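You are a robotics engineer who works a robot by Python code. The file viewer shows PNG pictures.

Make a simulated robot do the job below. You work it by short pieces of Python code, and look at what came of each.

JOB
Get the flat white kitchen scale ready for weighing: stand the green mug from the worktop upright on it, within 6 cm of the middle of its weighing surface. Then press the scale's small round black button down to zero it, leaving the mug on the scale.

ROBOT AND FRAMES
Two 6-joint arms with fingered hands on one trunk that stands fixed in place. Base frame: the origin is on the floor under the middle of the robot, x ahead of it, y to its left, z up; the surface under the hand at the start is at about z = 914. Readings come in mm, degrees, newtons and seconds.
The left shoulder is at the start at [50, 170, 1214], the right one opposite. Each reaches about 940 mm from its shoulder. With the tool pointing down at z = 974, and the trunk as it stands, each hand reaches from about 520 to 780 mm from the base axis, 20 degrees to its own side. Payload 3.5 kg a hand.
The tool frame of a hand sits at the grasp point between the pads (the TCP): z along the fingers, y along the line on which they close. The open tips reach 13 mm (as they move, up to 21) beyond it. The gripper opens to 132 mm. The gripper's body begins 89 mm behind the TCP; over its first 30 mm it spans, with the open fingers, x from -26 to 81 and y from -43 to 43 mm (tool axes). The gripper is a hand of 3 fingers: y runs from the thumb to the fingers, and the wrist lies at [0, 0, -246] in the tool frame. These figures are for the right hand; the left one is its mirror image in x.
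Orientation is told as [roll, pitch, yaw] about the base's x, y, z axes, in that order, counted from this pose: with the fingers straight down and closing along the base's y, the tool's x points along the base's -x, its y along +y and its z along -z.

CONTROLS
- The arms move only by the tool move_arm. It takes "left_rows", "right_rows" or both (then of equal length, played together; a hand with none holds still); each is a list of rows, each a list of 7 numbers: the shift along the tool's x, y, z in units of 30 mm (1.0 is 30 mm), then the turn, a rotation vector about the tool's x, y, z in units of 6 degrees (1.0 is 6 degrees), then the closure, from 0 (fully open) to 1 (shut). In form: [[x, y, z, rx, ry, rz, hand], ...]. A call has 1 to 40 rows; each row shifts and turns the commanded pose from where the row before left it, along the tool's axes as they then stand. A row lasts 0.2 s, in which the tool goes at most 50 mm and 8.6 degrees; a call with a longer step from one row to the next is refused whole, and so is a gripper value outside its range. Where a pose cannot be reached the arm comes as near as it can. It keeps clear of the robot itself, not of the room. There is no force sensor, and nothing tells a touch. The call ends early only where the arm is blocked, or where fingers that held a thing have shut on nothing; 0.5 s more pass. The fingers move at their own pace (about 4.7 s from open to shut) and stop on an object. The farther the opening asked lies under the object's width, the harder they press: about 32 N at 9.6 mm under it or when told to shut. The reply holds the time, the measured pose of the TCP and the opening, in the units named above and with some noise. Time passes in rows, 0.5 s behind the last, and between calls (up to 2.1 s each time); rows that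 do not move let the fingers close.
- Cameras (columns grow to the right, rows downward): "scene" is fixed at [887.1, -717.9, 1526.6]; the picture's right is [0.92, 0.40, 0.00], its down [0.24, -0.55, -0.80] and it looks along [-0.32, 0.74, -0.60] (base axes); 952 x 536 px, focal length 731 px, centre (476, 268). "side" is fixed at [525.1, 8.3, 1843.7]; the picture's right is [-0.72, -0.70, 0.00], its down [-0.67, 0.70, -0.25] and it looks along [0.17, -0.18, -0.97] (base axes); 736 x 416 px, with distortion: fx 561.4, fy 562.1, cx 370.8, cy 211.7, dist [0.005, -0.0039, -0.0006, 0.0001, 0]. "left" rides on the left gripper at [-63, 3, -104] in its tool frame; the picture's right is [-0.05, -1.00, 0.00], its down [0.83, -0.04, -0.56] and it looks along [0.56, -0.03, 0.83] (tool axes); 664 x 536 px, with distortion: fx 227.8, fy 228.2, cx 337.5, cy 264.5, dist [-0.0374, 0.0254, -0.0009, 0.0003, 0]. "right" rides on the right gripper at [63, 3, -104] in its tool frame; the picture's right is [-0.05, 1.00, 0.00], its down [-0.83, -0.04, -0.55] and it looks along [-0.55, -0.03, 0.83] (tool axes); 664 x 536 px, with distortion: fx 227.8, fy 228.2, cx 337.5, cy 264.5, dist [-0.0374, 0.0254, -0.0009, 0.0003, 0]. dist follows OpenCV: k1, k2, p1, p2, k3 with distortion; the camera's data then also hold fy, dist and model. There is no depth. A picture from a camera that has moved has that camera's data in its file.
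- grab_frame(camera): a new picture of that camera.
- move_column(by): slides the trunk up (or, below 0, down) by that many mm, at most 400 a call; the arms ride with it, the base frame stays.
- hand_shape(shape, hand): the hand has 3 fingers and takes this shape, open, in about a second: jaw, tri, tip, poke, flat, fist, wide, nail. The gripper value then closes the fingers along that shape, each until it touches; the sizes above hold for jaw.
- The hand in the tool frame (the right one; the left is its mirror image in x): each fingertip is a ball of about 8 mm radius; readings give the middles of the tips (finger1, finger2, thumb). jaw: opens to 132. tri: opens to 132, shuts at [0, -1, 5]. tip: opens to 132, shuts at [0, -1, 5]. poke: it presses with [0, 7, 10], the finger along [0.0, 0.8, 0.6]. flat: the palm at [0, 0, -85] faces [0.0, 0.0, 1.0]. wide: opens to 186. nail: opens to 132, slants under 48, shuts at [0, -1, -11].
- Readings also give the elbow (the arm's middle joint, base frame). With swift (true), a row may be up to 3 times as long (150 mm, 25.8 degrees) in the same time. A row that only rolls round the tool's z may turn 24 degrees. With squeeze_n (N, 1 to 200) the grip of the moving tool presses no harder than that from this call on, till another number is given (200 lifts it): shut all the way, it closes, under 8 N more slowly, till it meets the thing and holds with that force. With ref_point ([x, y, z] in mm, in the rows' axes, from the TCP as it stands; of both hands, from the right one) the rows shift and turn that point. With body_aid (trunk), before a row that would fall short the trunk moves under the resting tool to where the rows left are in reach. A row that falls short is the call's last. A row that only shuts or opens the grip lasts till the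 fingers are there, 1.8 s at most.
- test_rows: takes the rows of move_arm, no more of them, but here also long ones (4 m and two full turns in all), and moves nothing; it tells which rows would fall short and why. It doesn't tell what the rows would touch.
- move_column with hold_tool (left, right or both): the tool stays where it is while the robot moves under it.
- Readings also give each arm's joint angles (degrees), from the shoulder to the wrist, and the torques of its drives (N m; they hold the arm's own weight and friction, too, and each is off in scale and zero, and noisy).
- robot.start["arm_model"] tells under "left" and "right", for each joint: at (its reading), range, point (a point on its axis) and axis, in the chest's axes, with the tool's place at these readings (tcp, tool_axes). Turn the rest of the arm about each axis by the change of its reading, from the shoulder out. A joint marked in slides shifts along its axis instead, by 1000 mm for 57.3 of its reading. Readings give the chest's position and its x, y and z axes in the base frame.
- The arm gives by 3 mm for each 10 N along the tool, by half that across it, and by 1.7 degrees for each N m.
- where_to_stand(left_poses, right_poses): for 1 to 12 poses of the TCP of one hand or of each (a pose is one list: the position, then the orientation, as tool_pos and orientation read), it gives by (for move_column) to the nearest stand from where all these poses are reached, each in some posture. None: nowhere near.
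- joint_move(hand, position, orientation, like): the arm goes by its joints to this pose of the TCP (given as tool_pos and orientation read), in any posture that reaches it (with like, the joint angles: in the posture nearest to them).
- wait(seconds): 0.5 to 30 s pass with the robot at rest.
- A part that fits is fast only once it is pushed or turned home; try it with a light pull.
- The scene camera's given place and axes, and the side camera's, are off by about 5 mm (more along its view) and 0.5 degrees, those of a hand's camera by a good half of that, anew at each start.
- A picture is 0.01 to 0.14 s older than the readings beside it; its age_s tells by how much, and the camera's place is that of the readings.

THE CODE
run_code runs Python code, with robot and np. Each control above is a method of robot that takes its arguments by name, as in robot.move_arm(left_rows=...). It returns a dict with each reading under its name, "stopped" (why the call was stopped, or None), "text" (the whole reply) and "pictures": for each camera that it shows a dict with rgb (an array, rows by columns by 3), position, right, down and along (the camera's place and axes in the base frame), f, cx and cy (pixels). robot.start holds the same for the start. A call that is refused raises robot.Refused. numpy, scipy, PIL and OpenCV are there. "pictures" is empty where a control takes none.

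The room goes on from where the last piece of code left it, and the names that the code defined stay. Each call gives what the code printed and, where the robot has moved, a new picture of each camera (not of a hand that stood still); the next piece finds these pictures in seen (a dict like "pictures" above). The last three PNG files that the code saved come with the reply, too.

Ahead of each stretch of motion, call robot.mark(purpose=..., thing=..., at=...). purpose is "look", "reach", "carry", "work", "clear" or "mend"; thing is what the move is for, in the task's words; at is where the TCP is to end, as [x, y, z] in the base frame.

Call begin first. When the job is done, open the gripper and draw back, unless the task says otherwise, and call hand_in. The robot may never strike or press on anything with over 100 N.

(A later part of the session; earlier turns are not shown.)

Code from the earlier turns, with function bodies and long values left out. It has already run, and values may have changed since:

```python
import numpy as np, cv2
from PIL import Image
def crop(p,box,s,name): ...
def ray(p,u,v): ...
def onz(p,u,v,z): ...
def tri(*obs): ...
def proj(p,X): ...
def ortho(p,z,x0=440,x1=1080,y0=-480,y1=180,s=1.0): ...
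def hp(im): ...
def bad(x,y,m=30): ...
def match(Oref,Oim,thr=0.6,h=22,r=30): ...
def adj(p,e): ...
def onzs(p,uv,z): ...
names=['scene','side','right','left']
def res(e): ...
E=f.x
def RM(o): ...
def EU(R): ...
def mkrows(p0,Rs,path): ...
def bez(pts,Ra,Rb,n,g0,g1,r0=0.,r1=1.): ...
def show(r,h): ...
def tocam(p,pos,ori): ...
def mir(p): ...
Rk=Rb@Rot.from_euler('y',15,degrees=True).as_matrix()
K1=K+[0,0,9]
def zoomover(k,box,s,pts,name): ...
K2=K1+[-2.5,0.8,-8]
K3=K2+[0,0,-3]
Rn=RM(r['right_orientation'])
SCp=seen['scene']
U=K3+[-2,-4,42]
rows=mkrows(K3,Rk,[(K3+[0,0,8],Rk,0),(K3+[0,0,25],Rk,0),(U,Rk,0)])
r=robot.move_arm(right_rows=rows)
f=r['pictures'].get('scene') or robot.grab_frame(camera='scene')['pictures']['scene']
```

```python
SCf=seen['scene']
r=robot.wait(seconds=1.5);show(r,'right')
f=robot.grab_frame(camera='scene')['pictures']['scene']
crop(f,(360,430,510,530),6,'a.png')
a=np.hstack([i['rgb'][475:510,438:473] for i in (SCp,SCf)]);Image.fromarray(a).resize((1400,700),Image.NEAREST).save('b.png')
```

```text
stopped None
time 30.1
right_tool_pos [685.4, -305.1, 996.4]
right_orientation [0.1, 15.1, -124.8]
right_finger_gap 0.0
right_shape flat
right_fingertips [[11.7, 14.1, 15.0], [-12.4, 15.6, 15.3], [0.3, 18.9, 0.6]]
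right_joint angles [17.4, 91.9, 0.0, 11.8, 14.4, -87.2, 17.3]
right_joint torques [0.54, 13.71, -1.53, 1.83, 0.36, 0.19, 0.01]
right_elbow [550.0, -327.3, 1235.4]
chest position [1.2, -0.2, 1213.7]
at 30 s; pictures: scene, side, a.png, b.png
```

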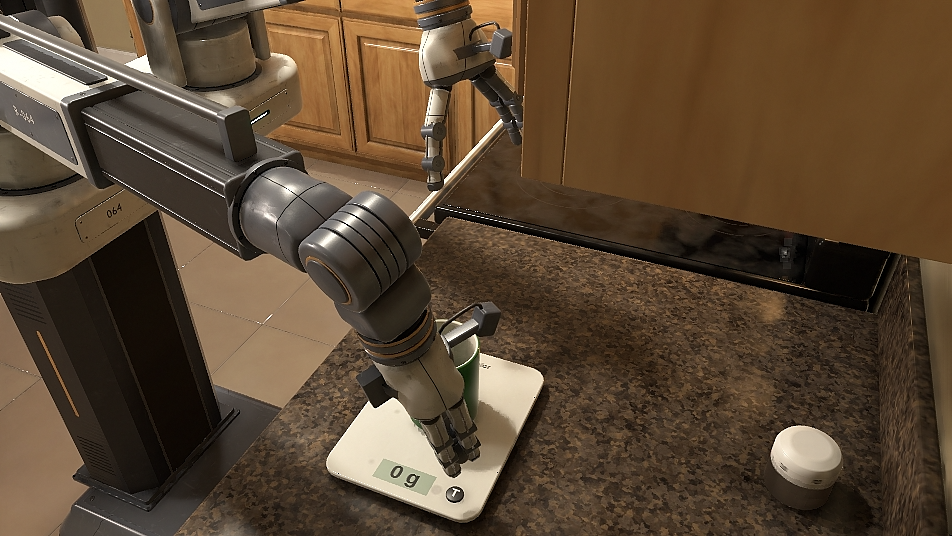

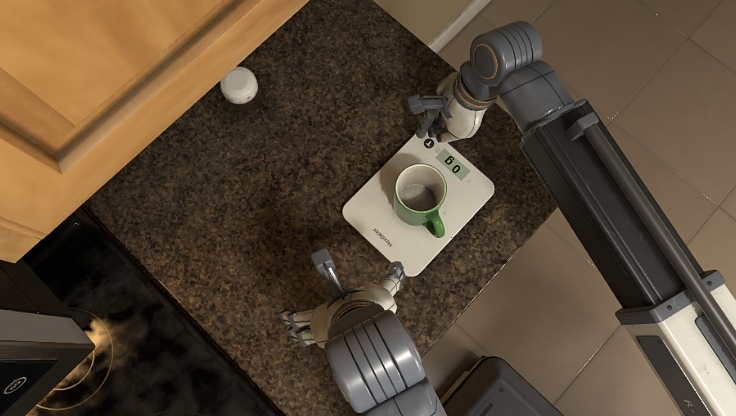

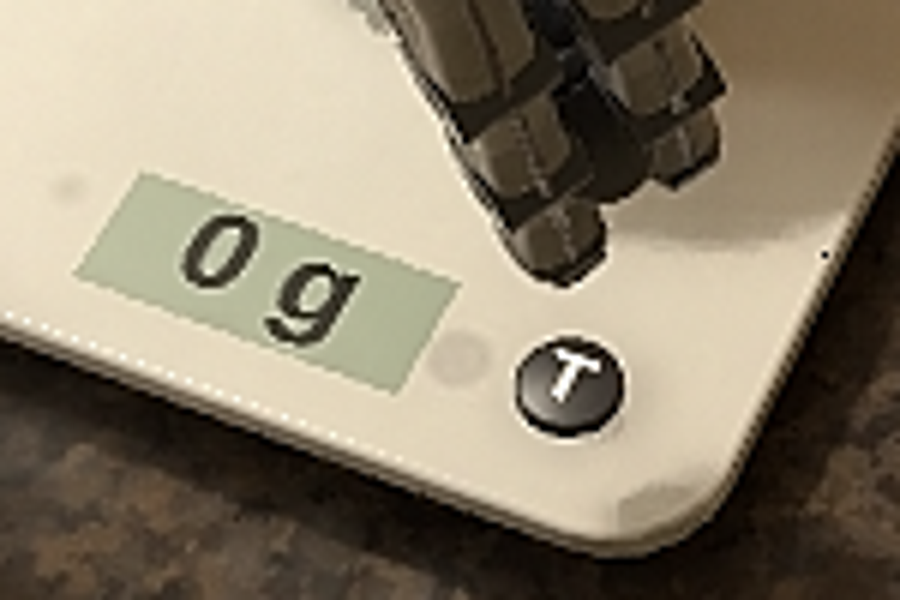

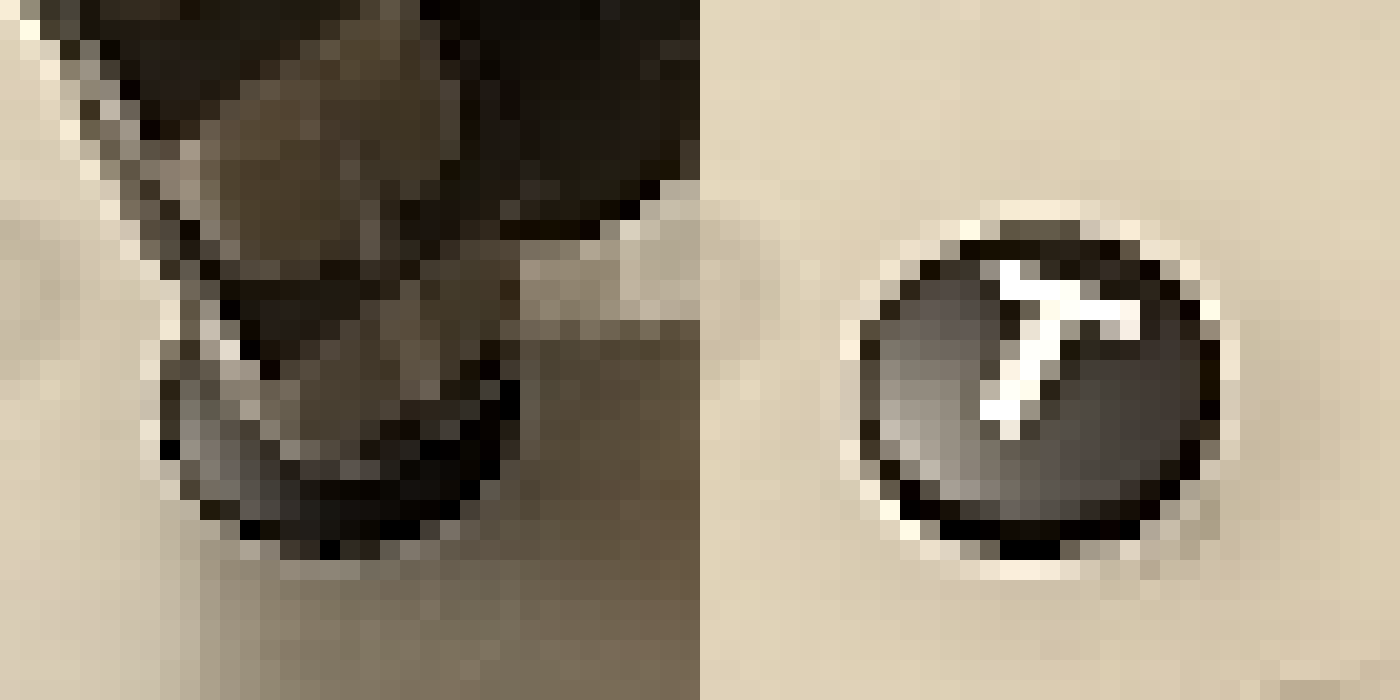

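```python
p0=np.array(r['right_tool_pos']);Z=np.array([585,-345,1130.])
rows=mkrows(p0,Rk,bez([p0,p0+[-10,-22,90],Z],Rk,Rk,8,0,0))
t=robot.test_rows(right_rows=rows)['text'];print(t)
if t.startswith('every'):
    robot.mark(purpose='clear',thing="scale's small round black button",at=Z.tolist())
    r=robot.move_arm(right_rows=rows)
    if r['stopped'] is None: r=robot.hand_shape(shape='jaw',hand='right')
    show(r,'right')
ims=[]
for k in('scene','side'):
    p=adj(robot.grab_frame(camera=k)['pictures'][k],E[6*names.index(k):6*names.index(k)+6])
    o=ortho(p,1026.5,538,738,-330.5,-130.5,1/3).copy();cv2.drawMarker(o,(300,300),(255,0,0));cv2.circle(o,(300,300),180,(255,0,0),1);ims.append(o)
Image.fromarray(np.hstack(ims)).save('a.png')
```

```text
every row is in reach
right fingertips at the last pose, as now bent (base frame): [[607.0, -341.0, 1117.0], [595.0, -361.0, 1110.0], [602.0, -357.0, 1128.0]]
stopped None
time 33.1
right_tool_pos [585.8, -347.6, 1127.5]
right_orientation [0.1, 15.1, -124.8]
right_finger_gap 131.8
right_shape jaw
right_fingertips [[12.1, 71.8, 7.8], [-11.5, 70.8, 7.5], [0.3, -68.9, 7.0]]
right_joint angles [24.7, 105.6, 0.0, 8.5, 15.2, -102.3, 13.8]
right_joint torques [0.55, 12.17, -1.4, 7.27, 0.39, 0.13, 0.0]
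right_elbow [458.0, -357.7, 1341.5]
chest position [1.1, -0.3, 1213.7]
at 33 s; pictures: scene, right, side, a.png
```

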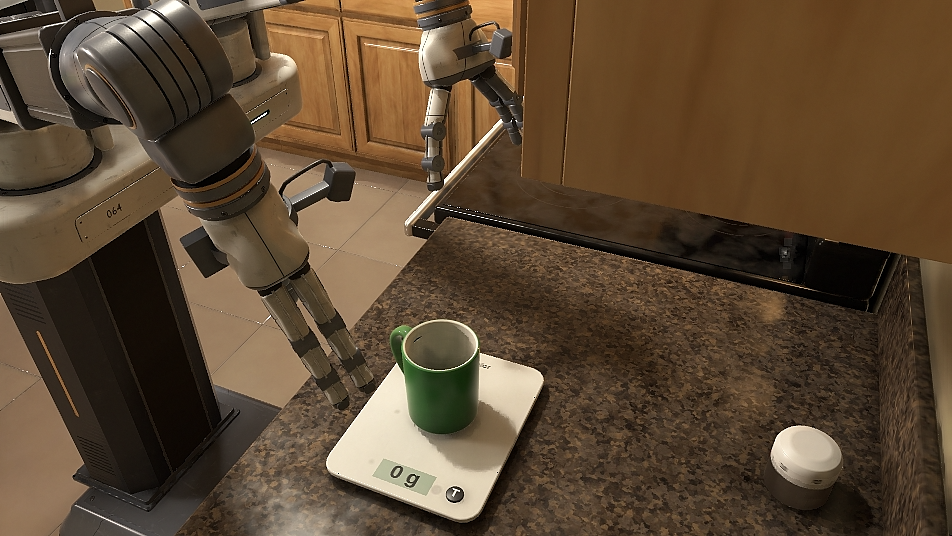

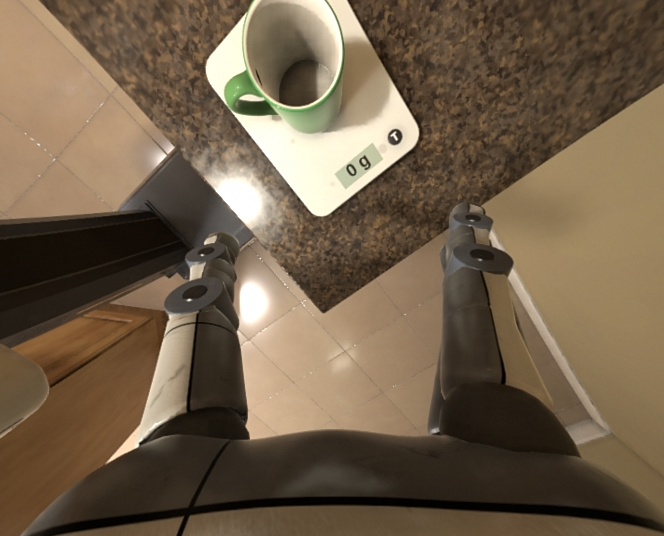

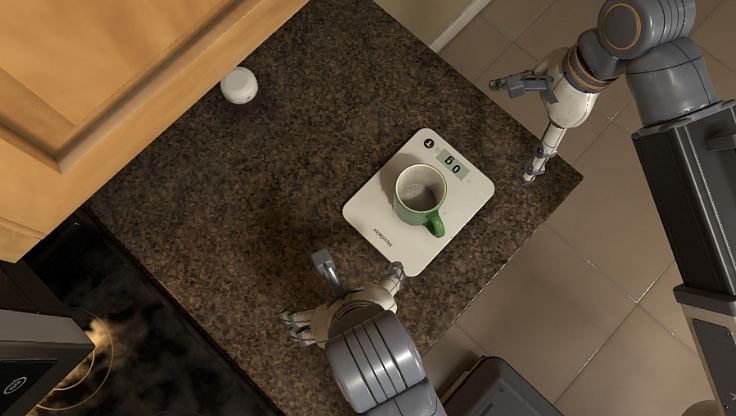

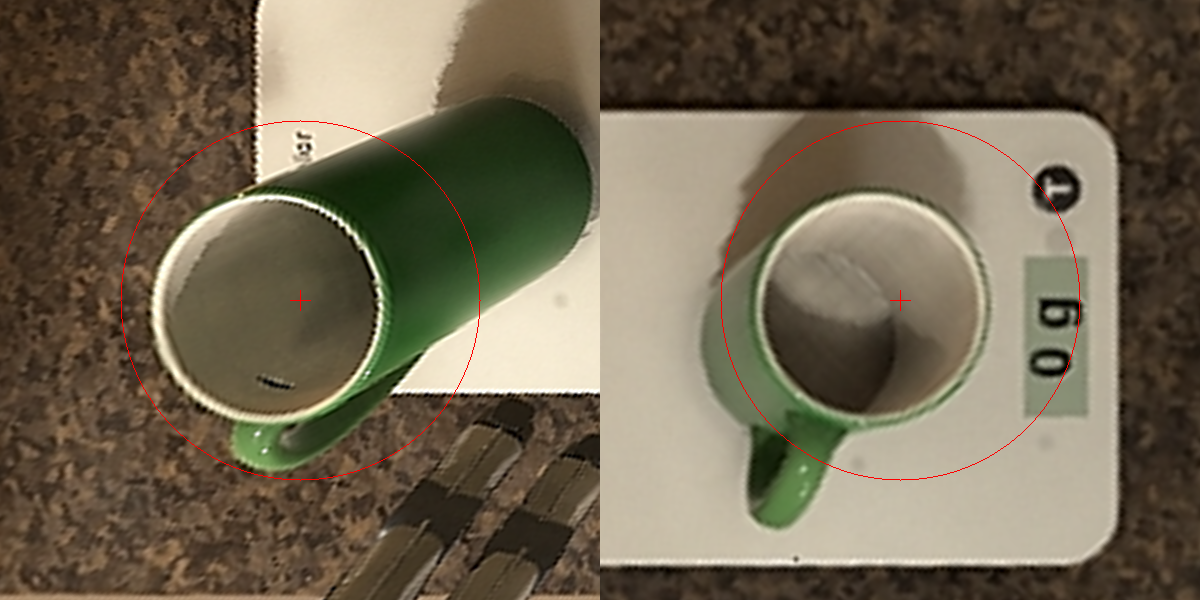

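Request:
hand_in()

```text
Handed in.
```

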